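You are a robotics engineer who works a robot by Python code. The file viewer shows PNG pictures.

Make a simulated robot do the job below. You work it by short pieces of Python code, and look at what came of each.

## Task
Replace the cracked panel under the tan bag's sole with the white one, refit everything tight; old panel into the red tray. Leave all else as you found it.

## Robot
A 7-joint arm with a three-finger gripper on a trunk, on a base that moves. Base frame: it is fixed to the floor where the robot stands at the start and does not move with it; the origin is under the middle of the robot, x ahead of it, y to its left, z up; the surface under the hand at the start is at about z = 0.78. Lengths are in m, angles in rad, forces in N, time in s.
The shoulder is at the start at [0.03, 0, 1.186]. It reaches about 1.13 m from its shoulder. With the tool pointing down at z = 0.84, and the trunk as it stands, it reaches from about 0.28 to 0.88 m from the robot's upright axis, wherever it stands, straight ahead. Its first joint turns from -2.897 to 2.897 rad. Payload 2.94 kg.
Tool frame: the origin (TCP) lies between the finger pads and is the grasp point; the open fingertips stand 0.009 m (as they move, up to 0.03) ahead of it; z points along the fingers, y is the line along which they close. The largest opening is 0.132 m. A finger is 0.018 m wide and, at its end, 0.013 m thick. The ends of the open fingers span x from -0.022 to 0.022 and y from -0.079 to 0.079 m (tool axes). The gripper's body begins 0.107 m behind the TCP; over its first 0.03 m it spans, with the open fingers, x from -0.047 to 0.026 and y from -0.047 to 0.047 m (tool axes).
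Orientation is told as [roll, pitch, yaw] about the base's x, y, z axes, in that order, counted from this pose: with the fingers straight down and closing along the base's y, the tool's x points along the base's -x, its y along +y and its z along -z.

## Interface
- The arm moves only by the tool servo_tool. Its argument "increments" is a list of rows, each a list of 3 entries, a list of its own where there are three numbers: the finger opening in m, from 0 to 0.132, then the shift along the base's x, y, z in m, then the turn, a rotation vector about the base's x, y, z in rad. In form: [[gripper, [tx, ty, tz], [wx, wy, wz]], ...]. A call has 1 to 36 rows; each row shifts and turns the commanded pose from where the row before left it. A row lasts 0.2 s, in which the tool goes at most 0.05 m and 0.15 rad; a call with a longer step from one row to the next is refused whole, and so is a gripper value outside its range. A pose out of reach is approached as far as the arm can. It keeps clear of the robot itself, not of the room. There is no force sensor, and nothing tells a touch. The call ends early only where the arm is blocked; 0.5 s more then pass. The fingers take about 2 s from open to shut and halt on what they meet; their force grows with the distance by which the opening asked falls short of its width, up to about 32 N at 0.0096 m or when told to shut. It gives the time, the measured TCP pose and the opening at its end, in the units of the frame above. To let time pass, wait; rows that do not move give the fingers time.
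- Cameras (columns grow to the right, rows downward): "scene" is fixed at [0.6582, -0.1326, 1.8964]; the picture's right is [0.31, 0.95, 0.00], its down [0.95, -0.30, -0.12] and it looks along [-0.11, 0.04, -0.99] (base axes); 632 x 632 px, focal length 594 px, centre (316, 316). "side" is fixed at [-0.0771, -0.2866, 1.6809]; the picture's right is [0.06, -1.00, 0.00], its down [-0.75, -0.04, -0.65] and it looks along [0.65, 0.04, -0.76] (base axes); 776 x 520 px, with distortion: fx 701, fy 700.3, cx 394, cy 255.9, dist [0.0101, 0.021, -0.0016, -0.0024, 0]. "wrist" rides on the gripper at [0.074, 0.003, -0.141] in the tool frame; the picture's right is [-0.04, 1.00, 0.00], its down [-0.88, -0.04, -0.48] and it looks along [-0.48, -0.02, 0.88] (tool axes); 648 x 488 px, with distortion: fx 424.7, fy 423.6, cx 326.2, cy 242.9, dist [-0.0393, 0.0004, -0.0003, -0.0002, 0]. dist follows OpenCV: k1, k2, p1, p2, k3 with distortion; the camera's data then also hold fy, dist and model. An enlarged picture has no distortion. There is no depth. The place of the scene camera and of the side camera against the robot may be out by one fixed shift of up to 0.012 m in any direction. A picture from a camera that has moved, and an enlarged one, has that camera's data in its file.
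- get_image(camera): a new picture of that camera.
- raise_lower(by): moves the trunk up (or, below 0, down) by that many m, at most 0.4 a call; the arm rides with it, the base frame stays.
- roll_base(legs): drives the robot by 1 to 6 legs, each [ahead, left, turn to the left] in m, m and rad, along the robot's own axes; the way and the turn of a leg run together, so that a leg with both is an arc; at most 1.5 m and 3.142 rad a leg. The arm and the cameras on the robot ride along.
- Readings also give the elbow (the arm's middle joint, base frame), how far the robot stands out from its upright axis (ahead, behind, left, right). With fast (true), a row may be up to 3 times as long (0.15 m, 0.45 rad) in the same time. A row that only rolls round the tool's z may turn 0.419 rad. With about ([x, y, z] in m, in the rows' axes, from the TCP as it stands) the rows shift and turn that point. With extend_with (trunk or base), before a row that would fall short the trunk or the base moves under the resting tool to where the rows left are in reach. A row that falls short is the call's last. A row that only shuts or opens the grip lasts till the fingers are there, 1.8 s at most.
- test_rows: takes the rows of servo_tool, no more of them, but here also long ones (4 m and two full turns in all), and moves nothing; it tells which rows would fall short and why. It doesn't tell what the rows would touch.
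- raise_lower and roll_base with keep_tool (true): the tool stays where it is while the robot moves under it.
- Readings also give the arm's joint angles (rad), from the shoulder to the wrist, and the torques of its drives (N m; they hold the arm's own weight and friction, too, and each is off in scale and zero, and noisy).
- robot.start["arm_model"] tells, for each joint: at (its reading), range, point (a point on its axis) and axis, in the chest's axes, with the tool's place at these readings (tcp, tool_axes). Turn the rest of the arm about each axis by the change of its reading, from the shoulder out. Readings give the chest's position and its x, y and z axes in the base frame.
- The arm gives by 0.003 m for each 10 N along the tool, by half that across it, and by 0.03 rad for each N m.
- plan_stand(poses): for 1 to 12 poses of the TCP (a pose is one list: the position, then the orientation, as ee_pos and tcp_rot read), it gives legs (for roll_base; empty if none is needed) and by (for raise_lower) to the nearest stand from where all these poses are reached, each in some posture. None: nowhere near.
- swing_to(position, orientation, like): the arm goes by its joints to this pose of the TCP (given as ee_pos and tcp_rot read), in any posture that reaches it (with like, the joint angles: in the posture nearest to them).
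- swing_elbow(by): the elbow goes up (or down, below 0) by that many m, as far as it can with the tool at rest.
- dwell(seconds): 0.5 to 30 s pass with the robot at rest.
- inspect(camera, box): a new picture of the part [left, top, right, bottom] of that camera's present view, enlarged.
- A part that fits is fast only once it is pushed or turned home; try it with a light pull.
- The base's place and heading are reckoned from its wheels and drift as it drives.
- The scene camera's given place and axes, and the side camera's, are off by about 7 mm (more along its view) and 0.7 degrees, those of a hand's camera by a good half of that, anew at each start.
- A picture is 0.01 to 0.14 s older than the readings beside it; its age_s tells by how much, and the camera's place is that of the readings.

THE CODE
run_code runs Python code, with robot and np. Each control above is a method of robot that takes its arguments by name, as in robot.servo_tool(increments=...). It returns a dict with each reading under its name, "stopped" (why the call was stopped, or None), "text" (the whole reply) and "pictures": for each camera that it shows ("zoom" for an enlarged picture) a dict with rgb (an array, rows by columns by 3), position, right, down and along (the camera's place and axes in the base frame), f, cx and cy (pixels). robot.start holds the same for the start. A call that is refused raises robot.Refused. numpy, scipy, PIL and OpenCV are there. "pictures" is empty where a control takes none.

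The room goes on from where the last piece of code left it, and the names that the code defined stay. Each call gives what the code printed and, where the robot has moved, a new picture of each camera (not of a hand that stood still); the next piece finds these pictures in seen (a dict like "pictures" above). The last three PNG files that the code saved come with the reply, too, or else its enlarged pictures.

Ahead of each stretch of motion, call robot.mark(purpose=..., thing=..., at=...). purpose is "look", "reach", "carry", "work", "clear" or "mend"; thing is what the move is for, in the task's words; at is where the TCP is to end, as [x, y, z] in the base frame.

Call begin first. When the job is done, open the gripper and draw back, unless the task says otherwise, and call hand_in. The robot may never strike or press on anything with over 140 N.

Request:
begin()

```text
The code runs in /workdir/runs/start0.
time: 0.0
ee_pos: [0.4104, -0.2635, 1.1234]
tcp_rot: [0.001, 0.001, 0.001]
gripper_width: 0.1318
joint angles: [0.611, -0.044, 0.377, 1.876, 0.002, 0.93, -0.613]
joint torques: [-0.32, -14.95, -18.71, -11.83, 0.1, 0.06, -0.17]
elbow: [0.1156, -0.0585, 1.6092]
trunk travel left (down, up): [-0.25, 0.29]
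robot x, y, heading: [-0.0017, 0.0019, -0.004]
stands out: [0.475, 0.27, 0.27, 0.353]
chest position: [0.0018, -0.0002, 1.1857]
chest axes: [[1.0, 0.0, -0.0028], [0.0, 1.0, 0.0007], [0.0028, -0.0007, 1.0]]
at 0 s; pictures: scene, wrist, side
```

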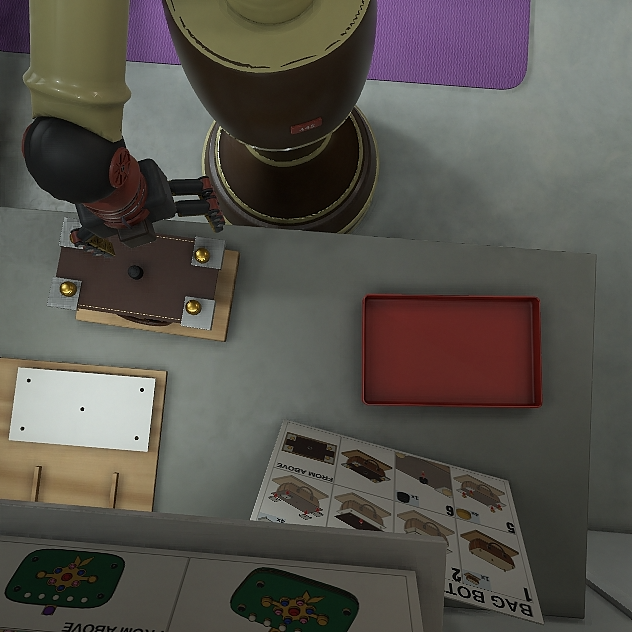

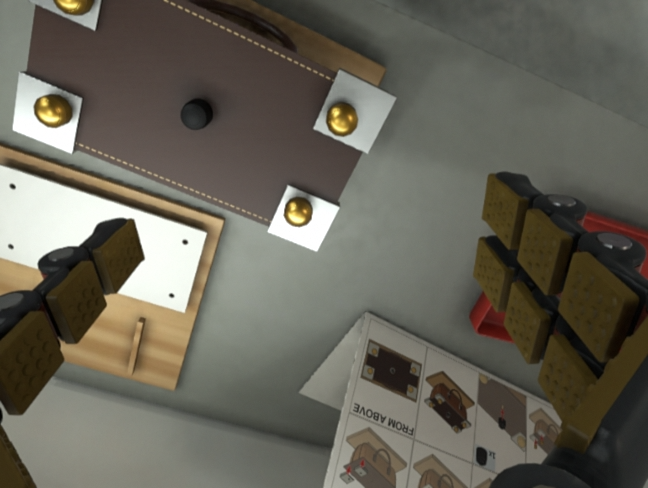

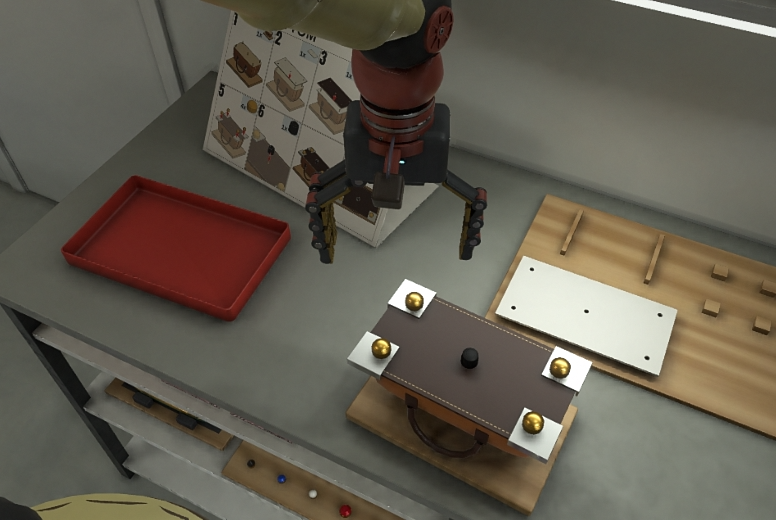

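```python
import numpy as np, cv2
from PIL import Image
print(robot.start.keys())
print(robot.start['arm_model'])
def sv(r,name):
    Image.fromarray(r['pictures']['zoom']['rgb']).save(name)
r=robot.inspect(camera='scene',box=[240,410,560,632]); sv(r,'a.png'); print(r['text'])
r=robot.inspect(camera='side',box=[190,0,450,260]); sv(r,'b.png')
r=robot.inspect(camera='side',box=[330,260,610,520]); sv(r,'c.png')
```

```text
dict_keys(['stopped', 'text', 'time', 'ee_pos', 'tcp_rot', 'gripper_width', 'joint angles', 'joint torques', 'elbow', 'trunk travel left (down, up)', 'robot x, y, heading', 'stands out', 'chest position', 'chest axes', 'pictures', 'arm_model'])
{'at': [0.61104, -0.04363, 0.37769, 1.87588, 0.00122, 0.93026, -0.61191], 'range': [[-2.86234, 2.86234], [-1.46608, 2.05949], [-0.45379, 1.65806], [0.03491, 2.56563], [-2.86234, 2.86234], [-2.00713, 2.00713], [-3.00197, 3.00197]], 'point': [[0.0271, 0.0007, -0.1769], [0.0266, 0.0009, 0.0011], [0.018, 0.0066, 0.2245], [0.1096, -0.0578, 0.4224], [0.2169, -0.1329, 0.3774], [0.4019, -0.2623, 0.2106], [0.4022, -0.2624, 0.1406]], 'axis': [[0.0028, -0.0007, -1.0], [0.5738, 0.819, 0.001], [0.5738, 0.819, 0.001], [0.5738, 0.819, 0.001], [0.6591, -0.461, -0.5942], [0.5744, 0.8186, 0.0021], [0.0047, -0.0008, -1.0]], 'slides': [False, False, False, False, False, False, False], 'tcp': [0.4032, -0.2625, -0.0574], 'tool_axes': [[-1.0, -0.0001, -0.0047], [-0.0001, 1.0, -0.0008], [0.0047, -0.0008, -1.0]]}
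1.98 times; it has an f, cx and cy of its own
at 0 s; pictures: a.png, b.png, c.png
```

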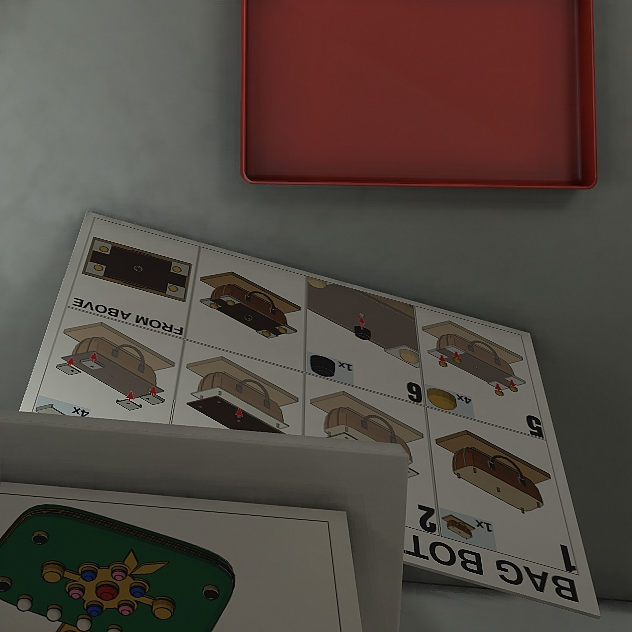

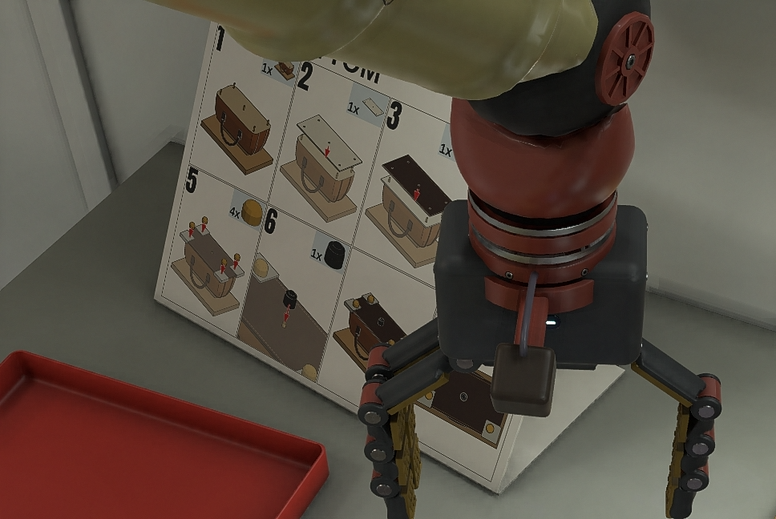

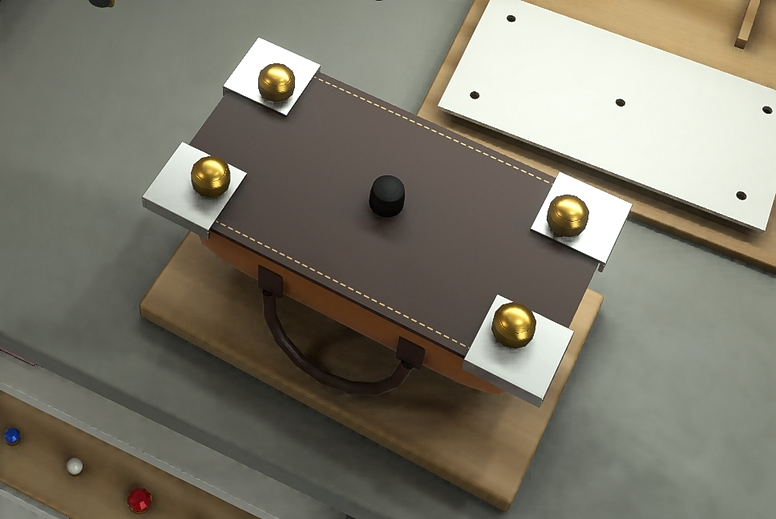

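```python
r=robot.inspect(camera='side',box=[230,5,360,135]); sv(r,'a.png')
r=robot.inspect(camera='side',box=[205,80,345,200]); sv(r,'b.png')
r=robot.inspect(camera='scene',box=[250,415,410,535]); Image.fromarray(r['pictures']['zoom']['rgb'][::-1,::-1]).save('c.png')
```

```text
at 0 s; pictures: a.png, b.png, c.png
```

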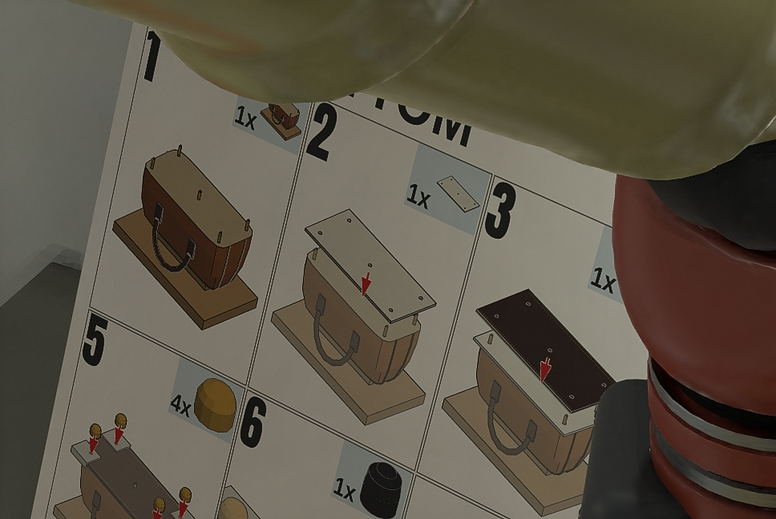

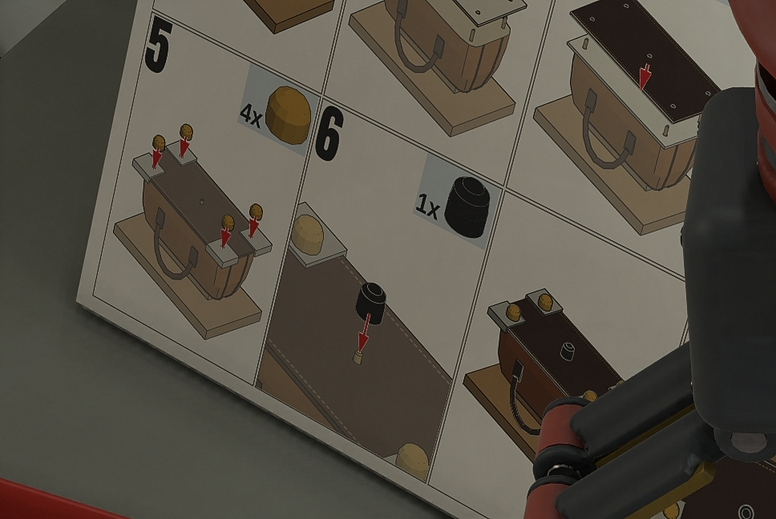

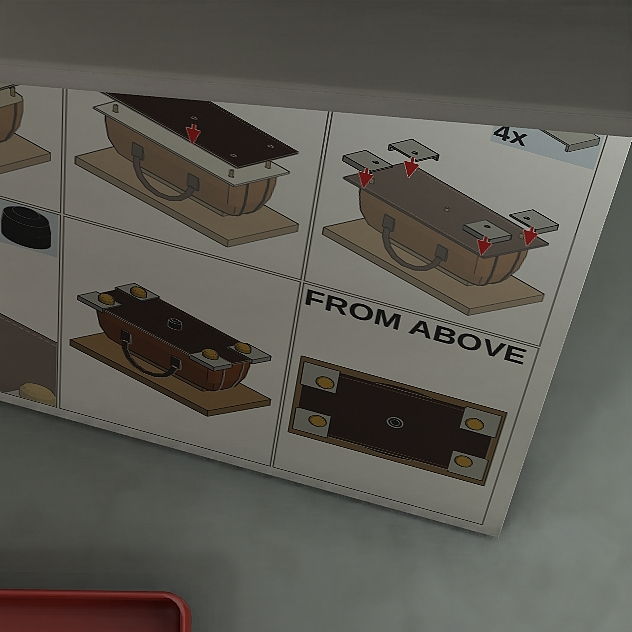

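```python
r=robot.inspect(camera='side',box=[480,180,776,440]); sv(r,'a.png')
r=robot.inspect(camera='scene',box=[30,180,250,400]); sv(r,'b.png')
r=robot.inspect(camera='wrist',box=[320,300,580,488]); sv(r,'c.png')
```

```text
at 0 s; pictures: a.png, b.png, c.png
```

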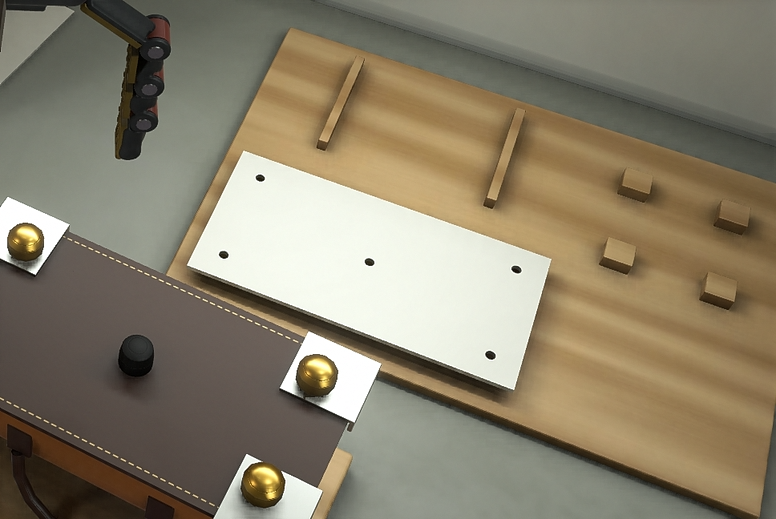

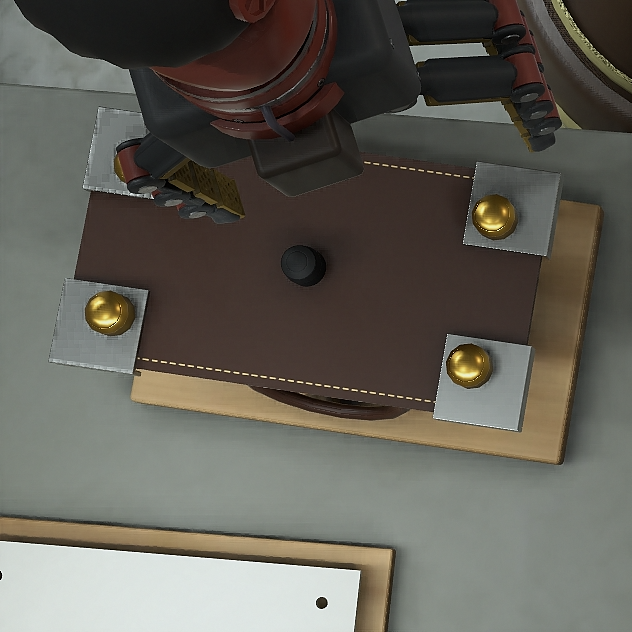

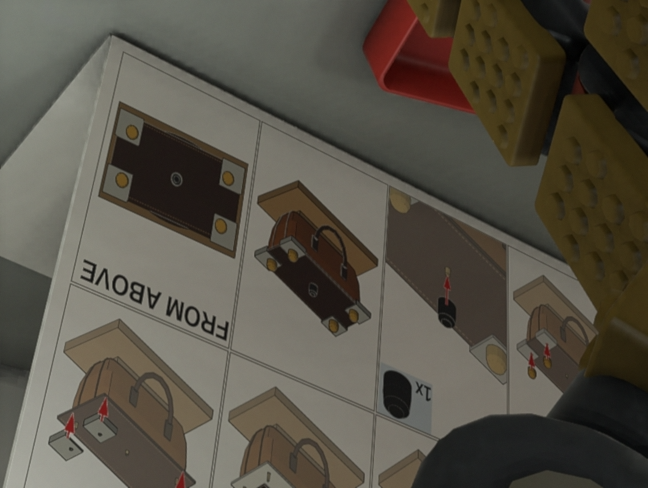

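```python
r=robot.inspect(camera='side',box=[340,320,440,390]); sv(r,'a.png')
r=robot.inspect(camera='side',box=[490,335,610,470]); sv(r,'b.png')
r=robot.inspect(camera='wrist',box=[250,55,410,260]); sv(r,'c.png')
for k,p in robot.start['pictures'].items():
    print(k,{a:b for a,b in p.items() if a!='rgb'})
```

```text
scene {'position': array([ 0.6582, -0.1326,  1.8964]), 'right': array([0.3063, 0.9519, 0.    ]), 'down': array([ 0.9455, -0.3043, -0.1158]), 'along': array([-0.1102,  0.0355, -0.9933]), 'f': 593.8, 'cx': 316.0, 'cy': 316.0, 'age_s': 0.024}
wrist {'position': array([ 0.3345, -0.2604,  1.265 ]), 'right': array([0.0418, 0.9992, 0.    ]), 'down': array([ 0.8794, -0.0367,  0.4748]), 'along': array([ 0.4744, -0.0198, -0.8801]), 'f': 424.7, 'cx': 326.2, 'cy': 242.9, 'fy': 423.6, 'dist': array([-0.0393,  0.0004, -0.0003, -0.0002,  0.    ]), 'model': 'radial', 'age_s': 0.021}
side {'position': array([-0.0771, -0.2866,  1.6809]), 'right': array([ 0.0574, -0.9984,  0.    ]), 'down': array([-0.7548, -0.0434, -0.6545]), 'along': array([ 0.6534,  0.0375, -0.7561]), 'f': 701.0, 'cx': 394.0, 'cy': 255.9, 'fy': 700.3, 'dist': array([ 0.0101,  0.021 , -0.0016, -0.0024,  0.    ]), 'model': 'radial', 'age_s': 0.045}
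at 0 s; pictures: a.png, b.png, c.png
```

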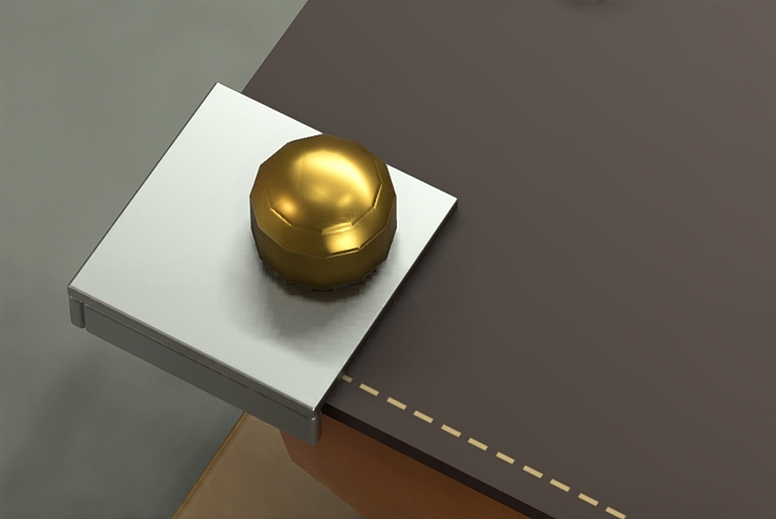

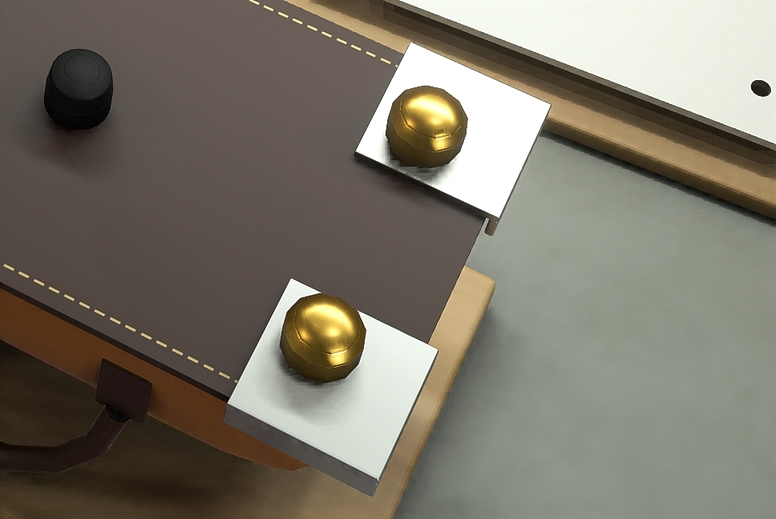

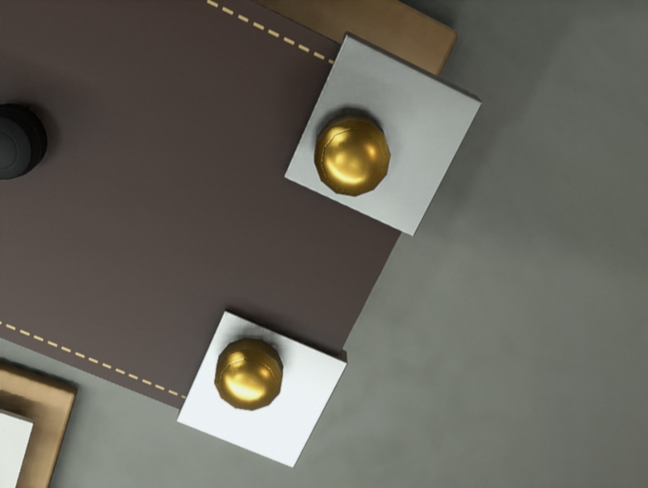

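```python
from scipy.spatial.transform import Rotation as Rot
from scipy.optimize import least_squares
def KD(p):
    K=np.array([[p['f'],0,p['cx']],[0,p.get('fy',p['f']),p['cy']],[0,0,1.]])
    d=np.array(p['dist']) if 'dist' in p and p['dist'] is not None else np.zeros(5)
    return K,d
def Rc(p): 
    M=np.array([p['right'],p['down'],p['along']]).T
    U,S,Vt=np.linalg.svd(M); return U@Vt
def ray(p,u,v):
    K,d=KD(p)
    x=cv2.undistortPoints(np.array([[[u,v]]],float),K,d)[0,0]
    w=Rc(p)@np.array([x[0],x[1],1.]); return np.array(p['position'],float),w/np.linalg.norm(w)
def onz(p,u,v,z):
    o,w=ray(p,u,v); return o+w*(z-o[2])/w[2]
def proj(p,X):
    K,d=KD(p); X=np.atleast_2d(X).astype(float)
    c=(X-p['position'])@Rc(p)
    return cv2.projectPoints(c,np.zeros(3),np.zeros(3),K,d)[0][:,0]
def tri(obs):
    A=np.zeros((3,3));b=np.zeros(3);rs=[]
    for p,u,v in obs:
        o,w=ray(p,u,v);M=np.eye(3)-np.outer(w,w);A+=M;b+=M@o;rs.append((o,M))
    X=np.linalg.solve(A,b)
    return X,[round(float(np.linalg.norm(M@(X-o))),4) for o,M in rs]
def zoom(cam,box,name=None):
    r=robot.inspect(camera=cam,box=[int(b) for b in box]); p=r['pictures']['zoom']
    if name: Image.fromarray(p['rgb']).save(name)
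    return p
np.set_printoptions(precision=4,suppress=True,linewidth=150)
Z0s=zoom('side',[335,265,605,475],'a.png')
Z0c=zoom('scene',[35,175,245,385],'b.png')
Z0w=zoom('wrist',[0,0,420,320],'c.png')
for p in (Z0s,Z0c,Z0w): print({a:b for a,b in p.items() if a!='rgb'},p['rgb'].shape)
```

```text
{'position': array([-0.0771, -0.2866,  1.6809]), 'right': array([ 0.0574, -0.9984,  0.    ]), 'down': array([-0.7548, -0.0434, -0.6545]), 'along': array([ 0.6534,  0.0375, -0.7561]), 'f': 1730.8, 'cx': 199.8, 'cy': -22.5, 'age_s': 0.045} (519, 776, 3)
{'position': array([ 0.6582, -0.1326,  1.8964]), 'right': array([0.3063, 0.9519, 0.    ]), 'down': array([ 0.9455, -0.3043, -0.1158]), 'along': array([-0.1102,  0.0355, -0.9933]), 'f': 1787.2, 'cx': 845.7, 'cy': 424.3, 'age_s': 0.024} (632, 632, 3)
{'position': array([ 0.3345, -0.2604,  1.265 ]), 'right': array([0.0418, 0.9992, 0.    ]), 'down': array([ 0.8794, -0.0367,  0.4748]), 'along': array([ 0.4744, -0.0198, -0.8801]), 'f': 623.0, 'cx': 500.1, 'cy': 371.0, 'age_s': 0.021} (488, 648, 3)
at 0 s; pictures: a.png, b.png, c.png
```

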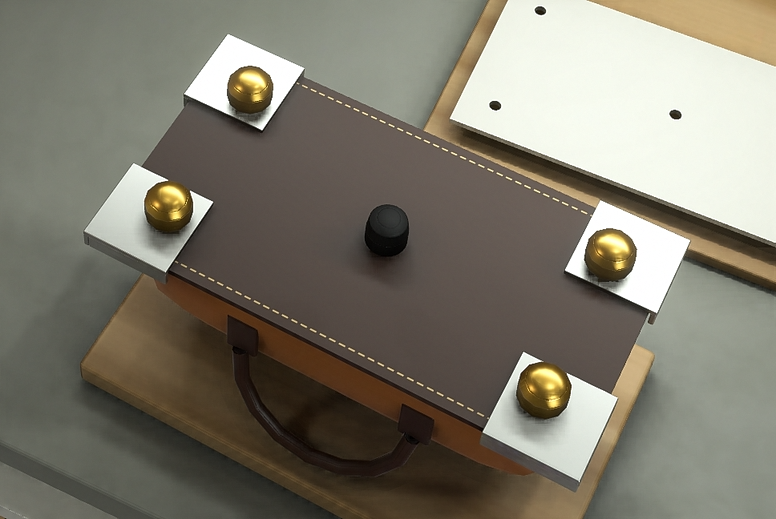

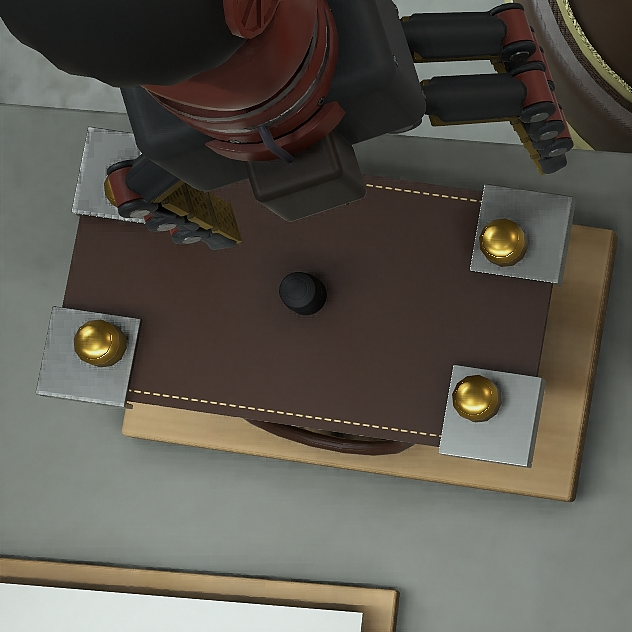

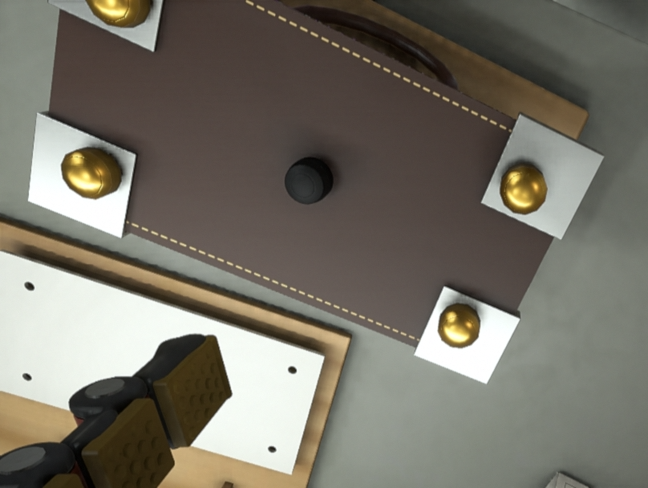

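```python
pts={
'NL_II':[(213,202),(471,271),(482,203)],'NL_oy':[(134,164),(557,283),(560,238)],'NL_OO':[(84,232),(571,197),(603,156)],'NL_ox':[(166,272),(485,185),(520,114)],
'FL_II':[(262,129),(453,365),(444,286)],'FL_oy':[(184,95),(541,377),(519,319)],'FL_OO':[(229,34),(528,466),(487,383)],'FL_ox':[(304,68),(440,453),(415,353)],
'FR_II':[(565,271),(140,319),(136,154)],'FR_oy':[(657,313),(52,307),(37,113)],'FR_OO':[(689,241),(37,393),(28,201)],'FR_ox':[(600,201),(125,406),(122,236)],
}
for k,v in pts.items():
    o=[(Z0s,*v[0]),(Z0c,*v[1]),(Z0w,*v[2])]
    print(k,*tri(o),'| s+c',*tri(o[:2]),'| s+w',*tri([o[0],o[2]]))
Z1s=zoom('side',[485,185,776,395],'a.png')
Z1c=zoom('scene',[0,345,180,525],'b.png')
Z1w=zoom('wrist',[0,140,260,400],'c.png')
```

```text
NL_II [ 0.4102 -0.2682  0.9432] [0.0029, 0.0018, 0.0047] | s+c [ 0.4105 -0.2658  0.9435] [0.0005, 0.0005] | s+w [ 0.4081 -0.269   0.9481] [0.0037, 0.0037]
NL_oy [ 0.431  -0.2267  0.9418] [0.0035, 0.0027, 0.006] | s+c [ 0.4312 -0.2236  0.9437] [0.0002, 0.0002] | s+w [ 0.4289 -0.2284  0.9465] [0.0047, 0.0047]
NL_OO [ 0.3888 -0.2054  0.9424] [0.0037, 0.0027, 0.0062] | s+c [ 0.3882 -0.2024  0.9447] [0.0004, 0.0004] | s+w [ 0.3904 -0.2063  0.9397] [0.0049, 0.0049]
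NL_ox [ 0.3678 -0.2474  0.9441] [0.003, 0.002, 0.0049] | s+c [ 0.3675 -0.2449  0.9449] [0.0005, 0.0005] | s+w [ 0.3679 -0.2484  0.9443] [0.0039, 0.0039]
FL_II [ 0.4559 -0.2916  0.9434] [0.0033, 0.0018, 0.0049] | s+c [ 0.457  -0.2893  0.9441] [0.0008, 0.0008] | s+w [ 0.4465 -0.2913  0.9601] [0.003, 0.003]
FL_oy [ 0.4772 -0.2497  0.9414] [0.0036, 0.0025, 0.006] | s+c [ 0.4776 -0.2466  0.9429] [0.0003, 0.0003] | s+w [ 0.4698 -0.2514  0.9542] [0.0045, 0.0045]
FL_OO [ 0.5206 -0.2707  0.9394] [0.0034, 0.0028, 0.0058] | s+c [ 0.5216 -0.2679  0.9417] [0.0003, 0.0003] | s+w [ 0.4984 -0.2717  0.9719] [0.0028, 0.0028]
FL_ox [ 0.4987 -0.3125  0.9404] [0.0034, 0.0021, 0.0053] | s+c [ 0.5003 -0.3102  0.9419] [0.0003, 0.0003] | s+w [ 0.4805 -0.3104  0.9686] [0.0017, 0.0017]
FR_II [ 0.3801 -0.4422  0.9432] [0.0021, 0.0021, 0.0013] | s+c [ 0.3809 -0.4422  0.9431] [0.002, 0.002] | s+w [ 0.3779 -0.4396  0.9474] [0.0004, 0.0004]
FR_oy [ 0.3594 -0.485   0.9426] [0.0022, 0.0029, 0.0013] | s+c [ 0.36   -0.4852  0.9432] [0.0025, 0.0025] | s+w [ 0.358  -0.4821  0.9455] [0.0001, 0.0001]
FR_OO [ 0.4015 -0.5059  0.9418] [0.0023, 0.0024, 0.002] | s+c [ 0.4026 -0.5058  0.9419] [0.0021, 0.0021] | s+w [ 0.3984 -0.5019  0.9472] [0.0001, 0.0001]
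FR_ox [ 0.4223 -0.4635  0.9416] [0.0023, 0.0021, 0.0028] | s+c [ 0.4239 -0.4631  0.9418] [0.0016, 0.0016] | s+w [ 0.4178 -0.4594  0.9493] [0.0005, 0.0005]
at 0 s; pictures: a.png, b.png, c.png
```

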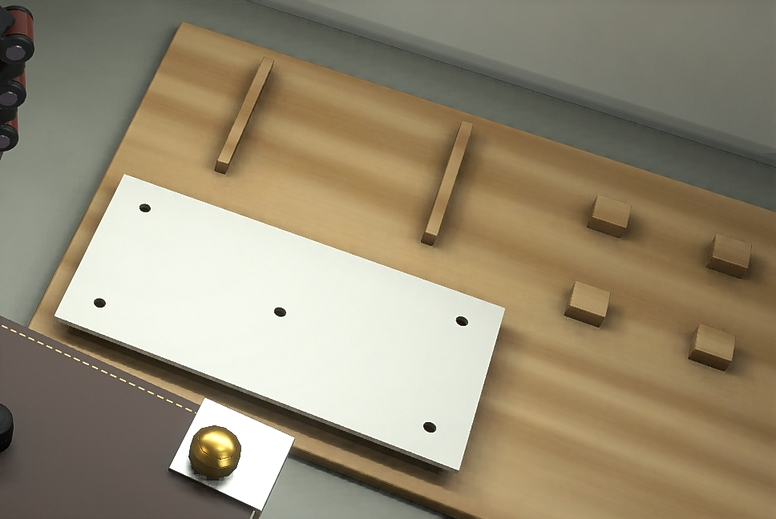

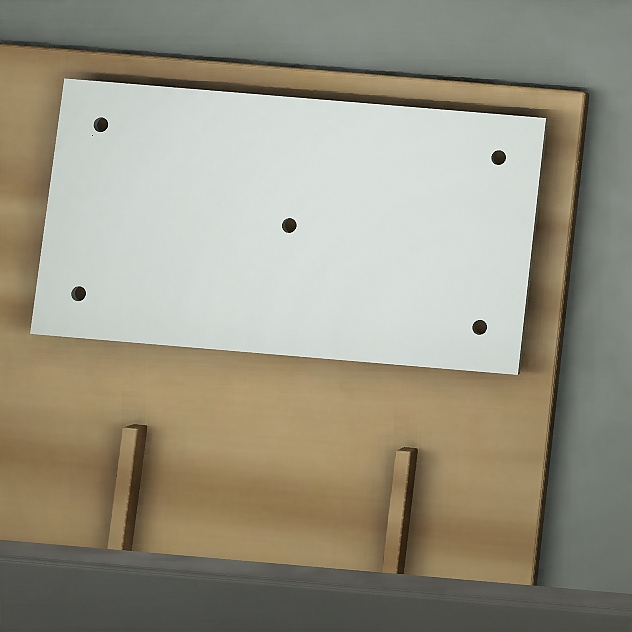

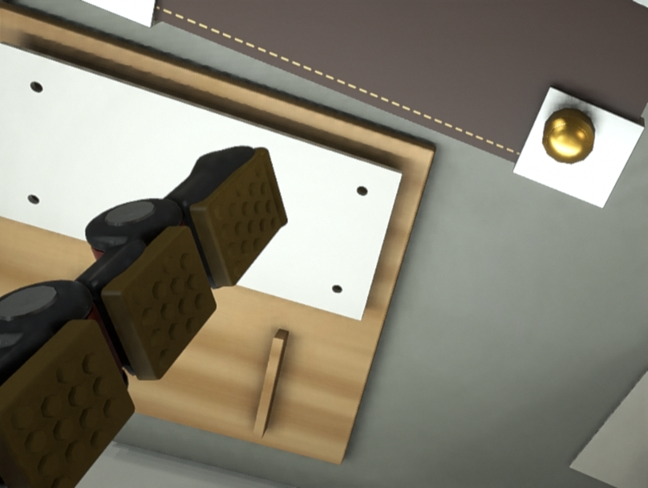

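```python
pts1={
'h_NL':[(99.5,303),(498.5,157.5),(362,191)],'h_FL':[(145,208),(479.5,327),(337,289)],'h_C':[(280,312),(289,225.5),None],
'h_NR':[(429.5,427),(100.5,124.5),(36,87)],'h_FR':[(461.5,321.5),(78.5,293.5),(33,199)],
'c_NL':[(54,316),(546,118),(402,173)],'c_FL':[(125,175),(518,374),(361,319)],'c_NR':[(459,470),(64,79),None],'c_FR':[(504,309),(30,334),None],
'railL_n':[(222,162),(406,450),(281,333)],'railR_n':[(429,235),(132,428),None],'railL_f':[(267,58),None,(259,435)],
'board_NL':[None,(586,92),(435,147)],'board_FL':[(182,22),None,(342,463)],
}
for k,v in pts1.items():
    o=[(p,*q) for p,q in zip((Z1s,Z1c,Z1w),v) if q]
    print(k,*tri(o),'| first2',*tri(o[:2]))
zoom('side',[560,0,776,200],'a.png')
zoom('scene',[0,440,480,632],'b.png')
zoom('wrist',[0,300,340,488],'c.png')
```

```text
h_NL [ 0.5685 -0.4339  0.8229] [0.003, 0.0024, 0.0052] | first2 [ 0.5704 -0.4318  0.8234] [0.0003, 0.0003]
h_FL [ 0.6475 -0.4677  0.8206] [0.0036, 0.0028, 0.0061] | first2 [ 0.6494 -0.4651  0.8223] [0.0001, 0.0001]
h_C [ 0.5707 -0.5426  0.8225] [0.0007, 0.0007] | first2 [ 0.5707 -0.5426  0.8225] [0.0007, 0.0007]
h_NR [ 0.4897 -0.6206  0.8226] [0.0027, 0.0024, 0.004] | first2 [ 0.4919 -0.62    0.8231] [0.0014, 0.0014]
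h_FR [ 0.5683 -0.6547  0.8204] [0.0034, 0.0026, 0.0053] | first2 [ 0.5709 -0.6534  0.8213] [0.001, 0.001]
c_NL [ 0.5567 -0.4055  0.8229] [0.0031, 0.0025, 0.0054] | first2 [ 0.5586 -0.4033  0.8237] [0.0001, 0.0001]
c_FL [ 0.6762 -0.4567  0.8186] [0.0038, 0.0032, 0.0066] | first2 [ 0.6779 -0.4538  0.821 ] [0.0005, 0.0005]
c_NR [ 0.4637 -0.6318  0.8231] [0.0015, 0.0015] | first2 [ 0.4637 -0.6318  0.8231] [0.0015, 0.0015]
c_FR [ 0.5829 -0.6821  0.8203] [0.0013, 0.0013] | first2 [ 0.5829 -0.6821  0.8203] [0.0013, 0.0013]
railL_n [ 0.6948 -0.523   0.8117] [0.0055, 0.0032, 0.008] | first2 [ 0.6969 -0.5195  0.8166] [0.0007, 0.0007]
railR_n [ 0.6438 -0.648   0.8148] [0.0007, 0.0007] | first2 [ 0.6438 -0.648   0.8148] [0.0007, 0.0007]
railL_f [ 0.7676 -0.5533  0.839 ] [0.0047, 0.0047] | first2 [ 0.7676 -0.5533  0.839 ] [0.0047, 0.0047]
board_NL [ 0.5488 -0.3904  0.7936] [0.0032, 0.0032] | first2 [ 0.5488 -0.3904  0.7936] [0.0032, 0.0032]
board_FL [ 0.81   -0.5013  0.8293] [0.0045, 0.0045] | first2 [ 0.81   -0.5013  0.8293] [0.0045, 0.0045]
at 0 s; pictures: a.png, b.png, c.png
```

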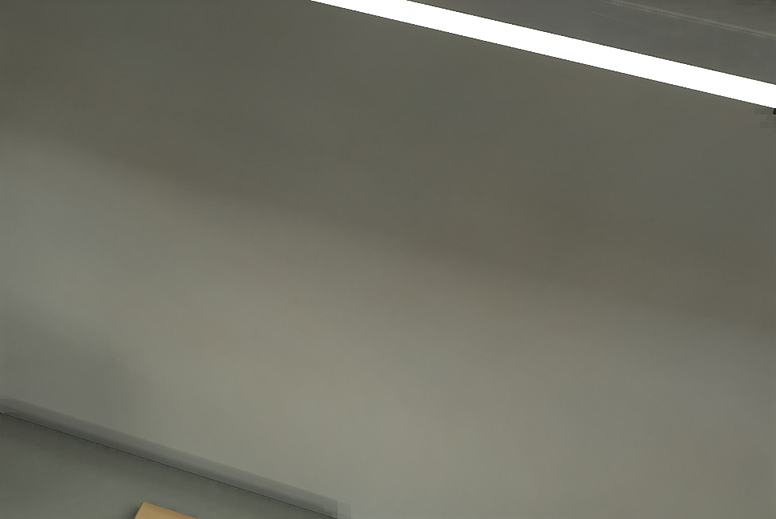

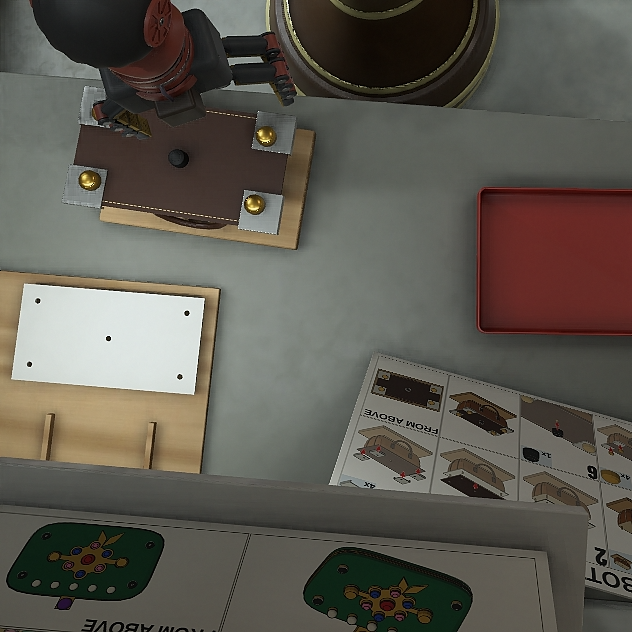

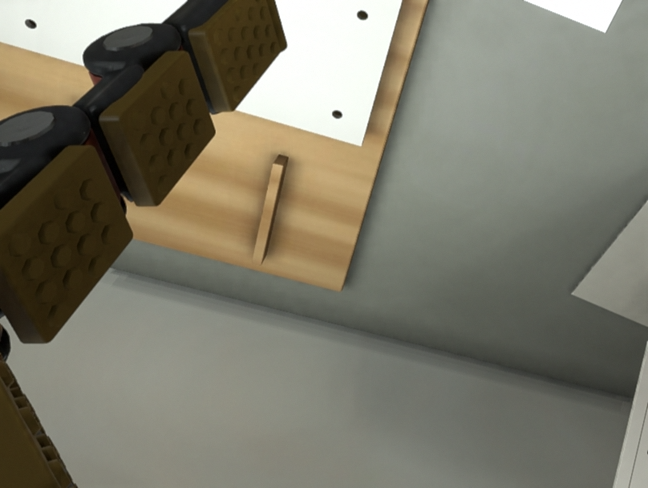

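```python
S=robot.start['pictures']
sc,sd,wr=S['scene'],S['side'],S['wrist']
def line_ray(pl,a,b,p,u,v):
    o,w1=ray(pl,*a);_,w2=ray(pl,*b);n=np.cross(w1,w2)
    o2,w=ray(p,u,v);t=n@(o-o2)/(n@w);return o2+t*w
print('shelf',line_ray(sc,(0,499),(445,538),sd,776,10),line_ray(sc,(0,499),(445,538),sd,740,1))
print('light',line_ray(sc,(0,499),(445,538),sd,776,29))
print('table corner',tri([(sc,596,254),(sd,-20,292)]))
print('table edge',line_ray(sc,(0,207),(596,254),sd,0,300),line_ray(sc,(0,207),(596,254),sd,400,495))
for a,b in [((363,295),(236,312)),((541,297),(62,250)),((542,406),(135,177)),((362,405),(291,224))]:
    print('tray',tri([(sc,*a),(sd,*b)]))
for q in [(0,207),(596,254),(586,619)]: print('tab',onz(sc,*q,0.78))
for q in [(610,210),(731,249),(588,297),(713,339)]: print('block',onz(Z1s,*q,0.815))
for q in [(222,162),(267,58),(429,235),(466,123)]: print('rail',onz(Z1s,*q,0.817))
for q in [(182,22),(30,328),(776,210),(480,519)]: print('board',onz(Z1s,*q,0.793))
# sole edges
for q in [(304,78),(598,202),(168,268),(482,427),(190,102),(143,166),(647,316),(612,393)]: print('sole side',onz(Z0s,*q,0.940))
for q in [(483,191),(370,176),(440,444),(132,402),(551,285),(540,373),(79,216),(63,306)]: print('sole scene',onz(Z0c,*q,0.940))
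zoom('side',[335,340,445,440],'a.png')
zoom('side',[440,390,570,500],'b.png')
zoom('side',[0,280,420,520],'c.png')
```

```text
shelf [ 0.5947 -0.6333  1.3064] [ 0.6079 -0.6008  1.308 ]
light [ 0.5962 -0.6427  1.2847]
table corner (array([0.5891, 0.4403, 0.7764]), [0.0149, 0.0149])
table edge [0.5538 0.363  0.8043] [ 0.2852 -0.2739  0.7851]
tray (array([ 0.5313, -0.0083,  0.8318]), [0.0067, 0.0067])
tray (array([0.6344, 0.2935, 0.8366]), [0.0083, 0.0083])
tray (array([0.8178, 0.2318, 0.8288]), [0.0069, 0.0069])
tray (array([ 0.7168, -0.0674,  0.8318]), [0.0018, 0.0018])
tab [ 0.145  -0.6095  0.78  ]
tab [0.5848 0.4547 0.78  ]
tab [1.2009 0.1995 0.78  ]
block [ 0.6712 -0.7684  0.815 ]
block [ 0.6428 -0.8375  0.815 ]
block [ 0.5988 -0.7373  0.815 ]
block [ 0.5707 -0.806   0.815 ]
rail [ 0.6968 -0.5202  0.817 ]
rail [ 0.7964 -0.5614  0.817 ]
rail [ 0.6417 -0.6464  0.817 ]
rail [ 0.7418 -0.6888  0.817 ]
board [ 0.8546 -0.511   0.793 ]
board [ 0.5711 -0.3919  0.793 ]
board [ 0.6966 -0.8912  0.793 ]
board [ 0.4497 -0.6482  0.793 ]
sole side [ 0.4949 -0.31    0.94  ]
sole side [ 0.4239 -0.4609  0.94  ]
sole side [ 0.3727 -0.245   0.94  ]
sole side [ 0.2963 -0.3958  0.94  ]
sole side [ 0.4753 -0.2496  0.94  ]
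sole side [ 0.4327 -0.2279  0.94  ]
sole side [ 0.3592 -0.4784  0.94  ]
sole side [ 0.3171 -0.4575  0.94  ]
sole scene [ 0.369 -0.248  0.94 ]
sole scene [ 0.342  -0.3045  0.94  ]
sole scene [ 0.4954 -0.3095  0.94  ]
sole scene [ 0.4226 -0.4613  0.94  ]
sole scene [ 0.4304 -0.2276  0.94  ]
sole scene [ 0.4749 -0.2472  0.94  ]
sole scene [ 0.3148 -0.462   0.94  ]
sole scene [ 0.3603 -0.4832  0.94  ]
at 0 s; pictures: a.png, b.png, c.png
```

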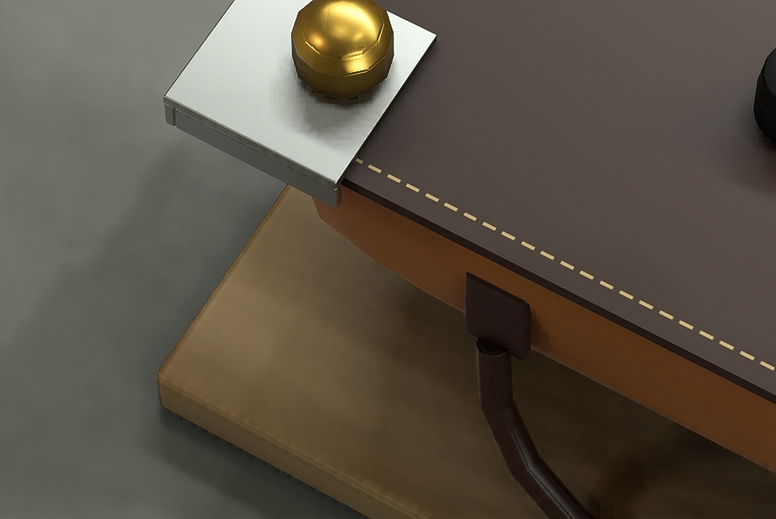

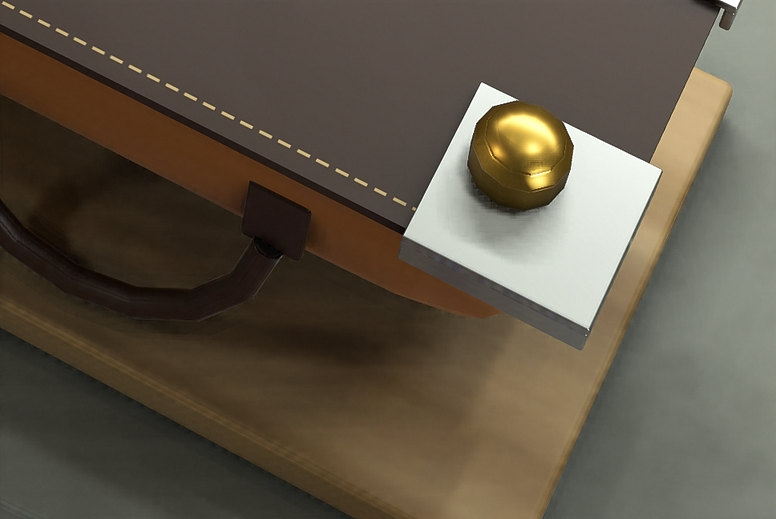

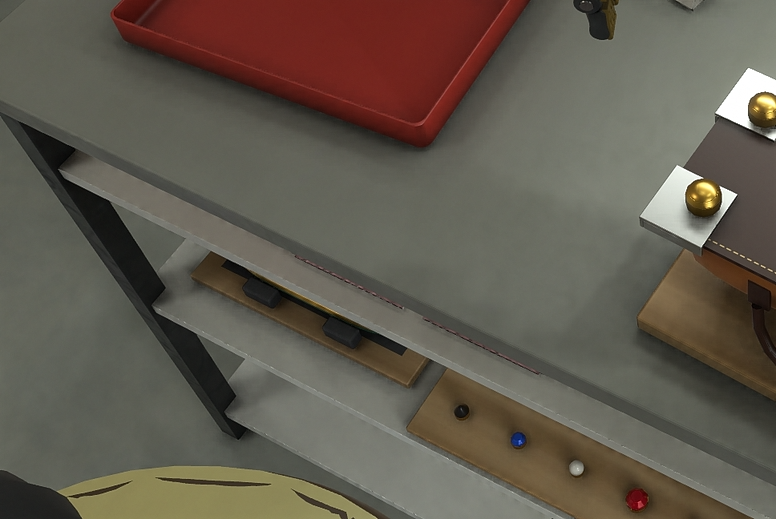

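```python
R0=np.diag([-1.,1,-1])
def Rof(rpy): return Rot.from_euler('xyz',rpy).as_matrix()@R0
def rpyof(R): return Rot.from_matrix(R@R0.T).as_euler('xyz')
def Rz(a): return Rot.from_euler('z',a).as_matrix()
print('stud',tri([(Z0s,388,217),(Z0c,299,291),(Z0w,303,184)]))
U=np.array([0.924,-0.382,0]);V=np.array([0.382,0.924,0])
def uv(X): return np.array([X@U,X@V])
for n,q,z in [('tray',(363,295),.82),('tray',(541,297),.82),('tray',(542,406),.82),('tray',(362,405),.82),('base',(239,251),.795),('base',(226,341),.795),('base',(77,321),.795),('card',(283,419),.78),('edge',(0,207),.78),('edge',(300,231),.78),('edge',(596,254),.78),('board',(166,371),.79)]:
    X=onz(sc,*q,z);print(n,X,uv(X))
for q in [(776,520),(776,440),(600,520),(530,512),(578,410),(347,412)]:
    X=onz(sd,*q,0.785);print('side',q,X,uv(X))
F0l=zoom('wrist',[0,200,200,420],'a.png')
F0r=zoom('wrist',[440,160,648,400],'b.png')
F0s=zoom('side',[290,140,500,280],'c.png')
```

```text
stud (array([ 0.3954, -0.3546,  0.9597]), [0.0024, 0.0017, 0.0034])
tray [ 0.5283 -0.0003  0.82  ] [0.4882 0.2015]
tray [0.6317 0.3089 0.82  ] [0.4656 0.5268]
tray [0.8176 0.2419 0.82  ] [0.6631 0.5358]
tray [ 0.717  -0.0648  0.82  ] [0.6873 0.214 ]
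base [ 0.3735 -0.194   0.795 ] [ 0.4192 -0.0365]
base [ 0.5293 -0.2668  0.795 ] [ 0.591  -0.0443]
base [ 0.4083 -0.5206  0.795 ] [ 0.5762 -0.325 ]
card [ 0.6987 -0.2099  0.78  ] [0.7258 0.0729]
edge [ 0.145  -0.6095  0.78  ] [ 0.3668 -0.5078]
edge [ 0.3681 -0.0716  0.78  ] [0.3674 0.0745]
edge [0.5848 0.4547 0.78  ] [0.3667 0.6435]
board [ 0.548  -0.3895  0.79  ] [ 0.6551 -0.1506]
side (776, 520) [ 0.2811 -0.7527  0.785 ] [ 0.5473 -0.5881]
side (776, 440) [ 0.3924 -0.7859  0.785 ] [ 0.6628 -0.5762]
side (600, 520) [ 0.2673 -0.53    0.785 ] [ 0.4495 -0.3876]
side (530, 512) [ 0.2724 -0.4417  0.785 ] [ 0.4205 -0.3041]
side (578, 410) [ 0.4226 -0.5199  0.785 ] [ 0.5891 -0.319 ]
side (347, 412) [ 0.4009 -0.1926  0.785 ] [ 0.444  -0.0248]
at 0 s; pictures: a.png, b.png, c.png
```

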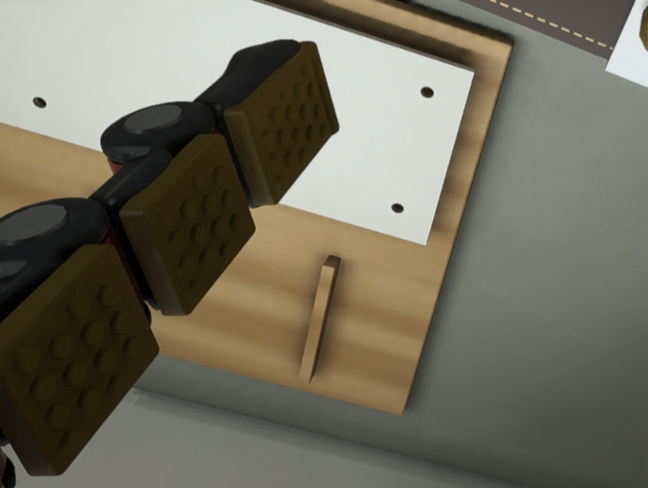

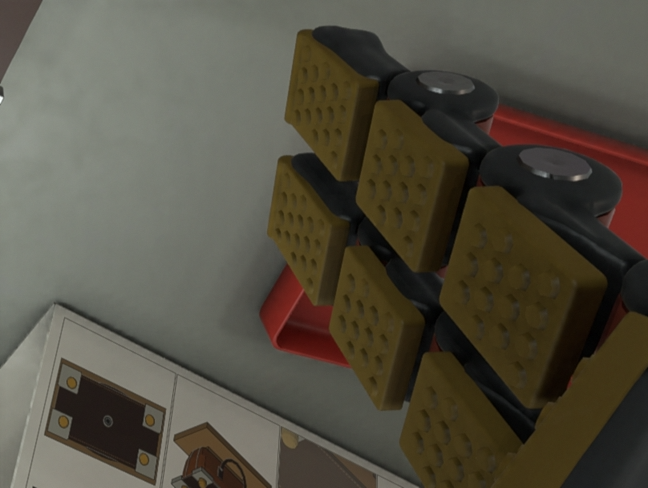

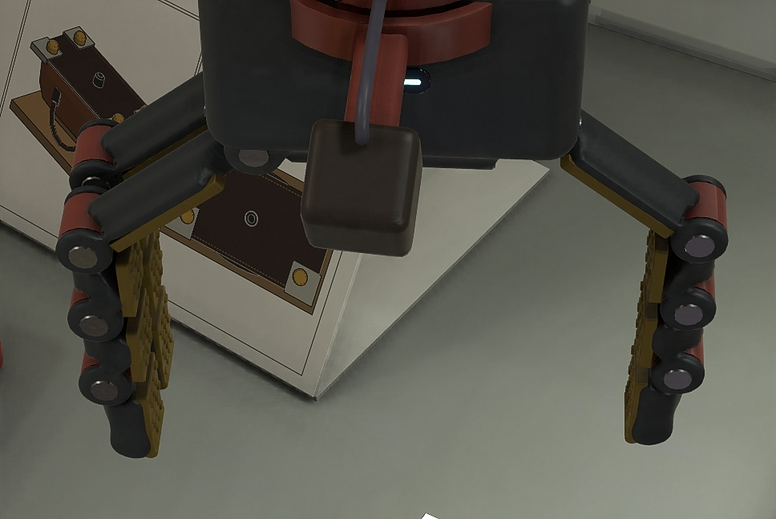

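```python
st=robot.start
Rt=Rof(st['tcp_rot']);pt=np.array(st['ee_pos'])
def tool_on(p,u,v,ax,val,Rt,pt):
    o,w=ray(p,u,v);o=Rt.T@(o-pt);w=Rt.T@w
    return o+w*(val-o[ax])/w[ax]
for n,p,q,x in [('s tip+',F0l,(316,42),.009),('s tip-',F0l,(339,130),-.009),('s base-',F0l,(274,203),-.009),('s base+',F0l,(243,108),.009),('s2 tip+',F0l,(222,135),.009),('s2 tip-',F0l,(255,229),-.009),('s2 b-',F0l,(187,314),-.009),('s2 b+',F0l,(141,211),.009),('s3 t+',F0l,(114,244),.009),('s3 t-',F0l,(159,349),-.009),('s3 b-',F0l,(62,474),-.009),
   ('d tip+',F0r,(299,31),.022),('d tip',F0r,(285,121),.004),('d tip',F0r,(279,158),-.004),('d tip-',F0r,(267,235),-.022),('d2',F0r,(377,101),.022),('d2',F0r,(356,199),.004),('d3',F0r,(470,188),.022),('d3',F0r,(439,297),.004),('d3b',F0r,(528,405),.004)]:
    print(n,tool_on(p,*q,0,x,Rt,pt))
print('cam in tool',Rt.T@(wr['position']-pt),Rt.T@Rc(wr))
YAW=np.radians(-26.6)
Rd=Rz(YAW)@R0
Rx=lambda a:Rot.from_euler('x',a).as_matrix()
Ry=lambda a:Rot.from_euler('y',a).as_matrix()
Rh=Rz(YAW)@Rx(-np.pi/2)@R0
def tr(poses,g=0.05):
    p=pt.copy();R=Rt.copy();rows=[]
    for q,Q in poses:
        rows.append([g,list(np.array(q)-p),list(Rot.from_matrix(Q@R.T).as_rotvec())]);p=np.array(q);R=Q
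    return robot.test_rows(increments=rows)['text']
print(tr([((0.395,-0.354,1.05),Rd),((0.48,-0.18,1.0),Rh),((0.455,-0.235,0.94),Rh),((0.455,-0.235,1.0),Rh),((0.40,0.09,0.9),Rz(0.8)@Rh),((0.40,0.09,0.785),Rz(0.8)@Rh)]))
print(tr([((0.395,-0.354,1.05),Rd),((0.388,-0.703,1.05),Rd),((0.388,-0.703,0.81),Rd),((0.57,-0.54,0.83),Rd),((0.57,-0.54,1.0),Rd),((0.67,0.12,1.0),Rd),((0.67,0.12,0.8),Rd)]))
```

```text
s tip+ [ 0.009  -0.0751  0.0083]
s tip- [-0.009  -0.075   0.0074]
s base- [-0.009  -0.0769 -0.0164]
s base+ [ 0.009  -0.0769 -0.016 ]
s2 tip+ [ 0.009  -0.0761 -0.0244]
s2 tip- [-0.009  -0.0767 -0.0236]
s2 b- [-0.009  -0.0772 -0.0434]
s2 b+ [ 0.009  -0.0772 -0.0437]
s3 t+ [ 0.009  -0.0766 -0.0507]
s3 t- [-0.009  -0.0774 -0.0502]
s3 b- [-0.009  -0.0775 -0.0701]
d tip+ [0.022  0.0608 0.0071]
d tip [0.004  0.0603 0.0062]
d tip [-0.004   0.0601  0.0059]
d tip- [-0.022   0.0598  0.0056]
d2 [ 0.022   0.0618 -0.025 ]
d2 [ 0.004   0.0621 -0.0238]
d3 [ 0.022   0.0621 -0.0516]
d3 [ 0.004  0.063 -0.05 ]
d3b [ 0.004   0.0633 -0.0702]
cam in tool [ 0.076   0.0033 -0.1415] [[-0.0427 -0.8788 -0.4752]
 [ 0.9991 -0.0371 -0.0212]
 [ 0.001  -0.4757  0.8796]]
every row is in reach
every row is in reach
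at 0 s; pictures: scene, wrist, side
```

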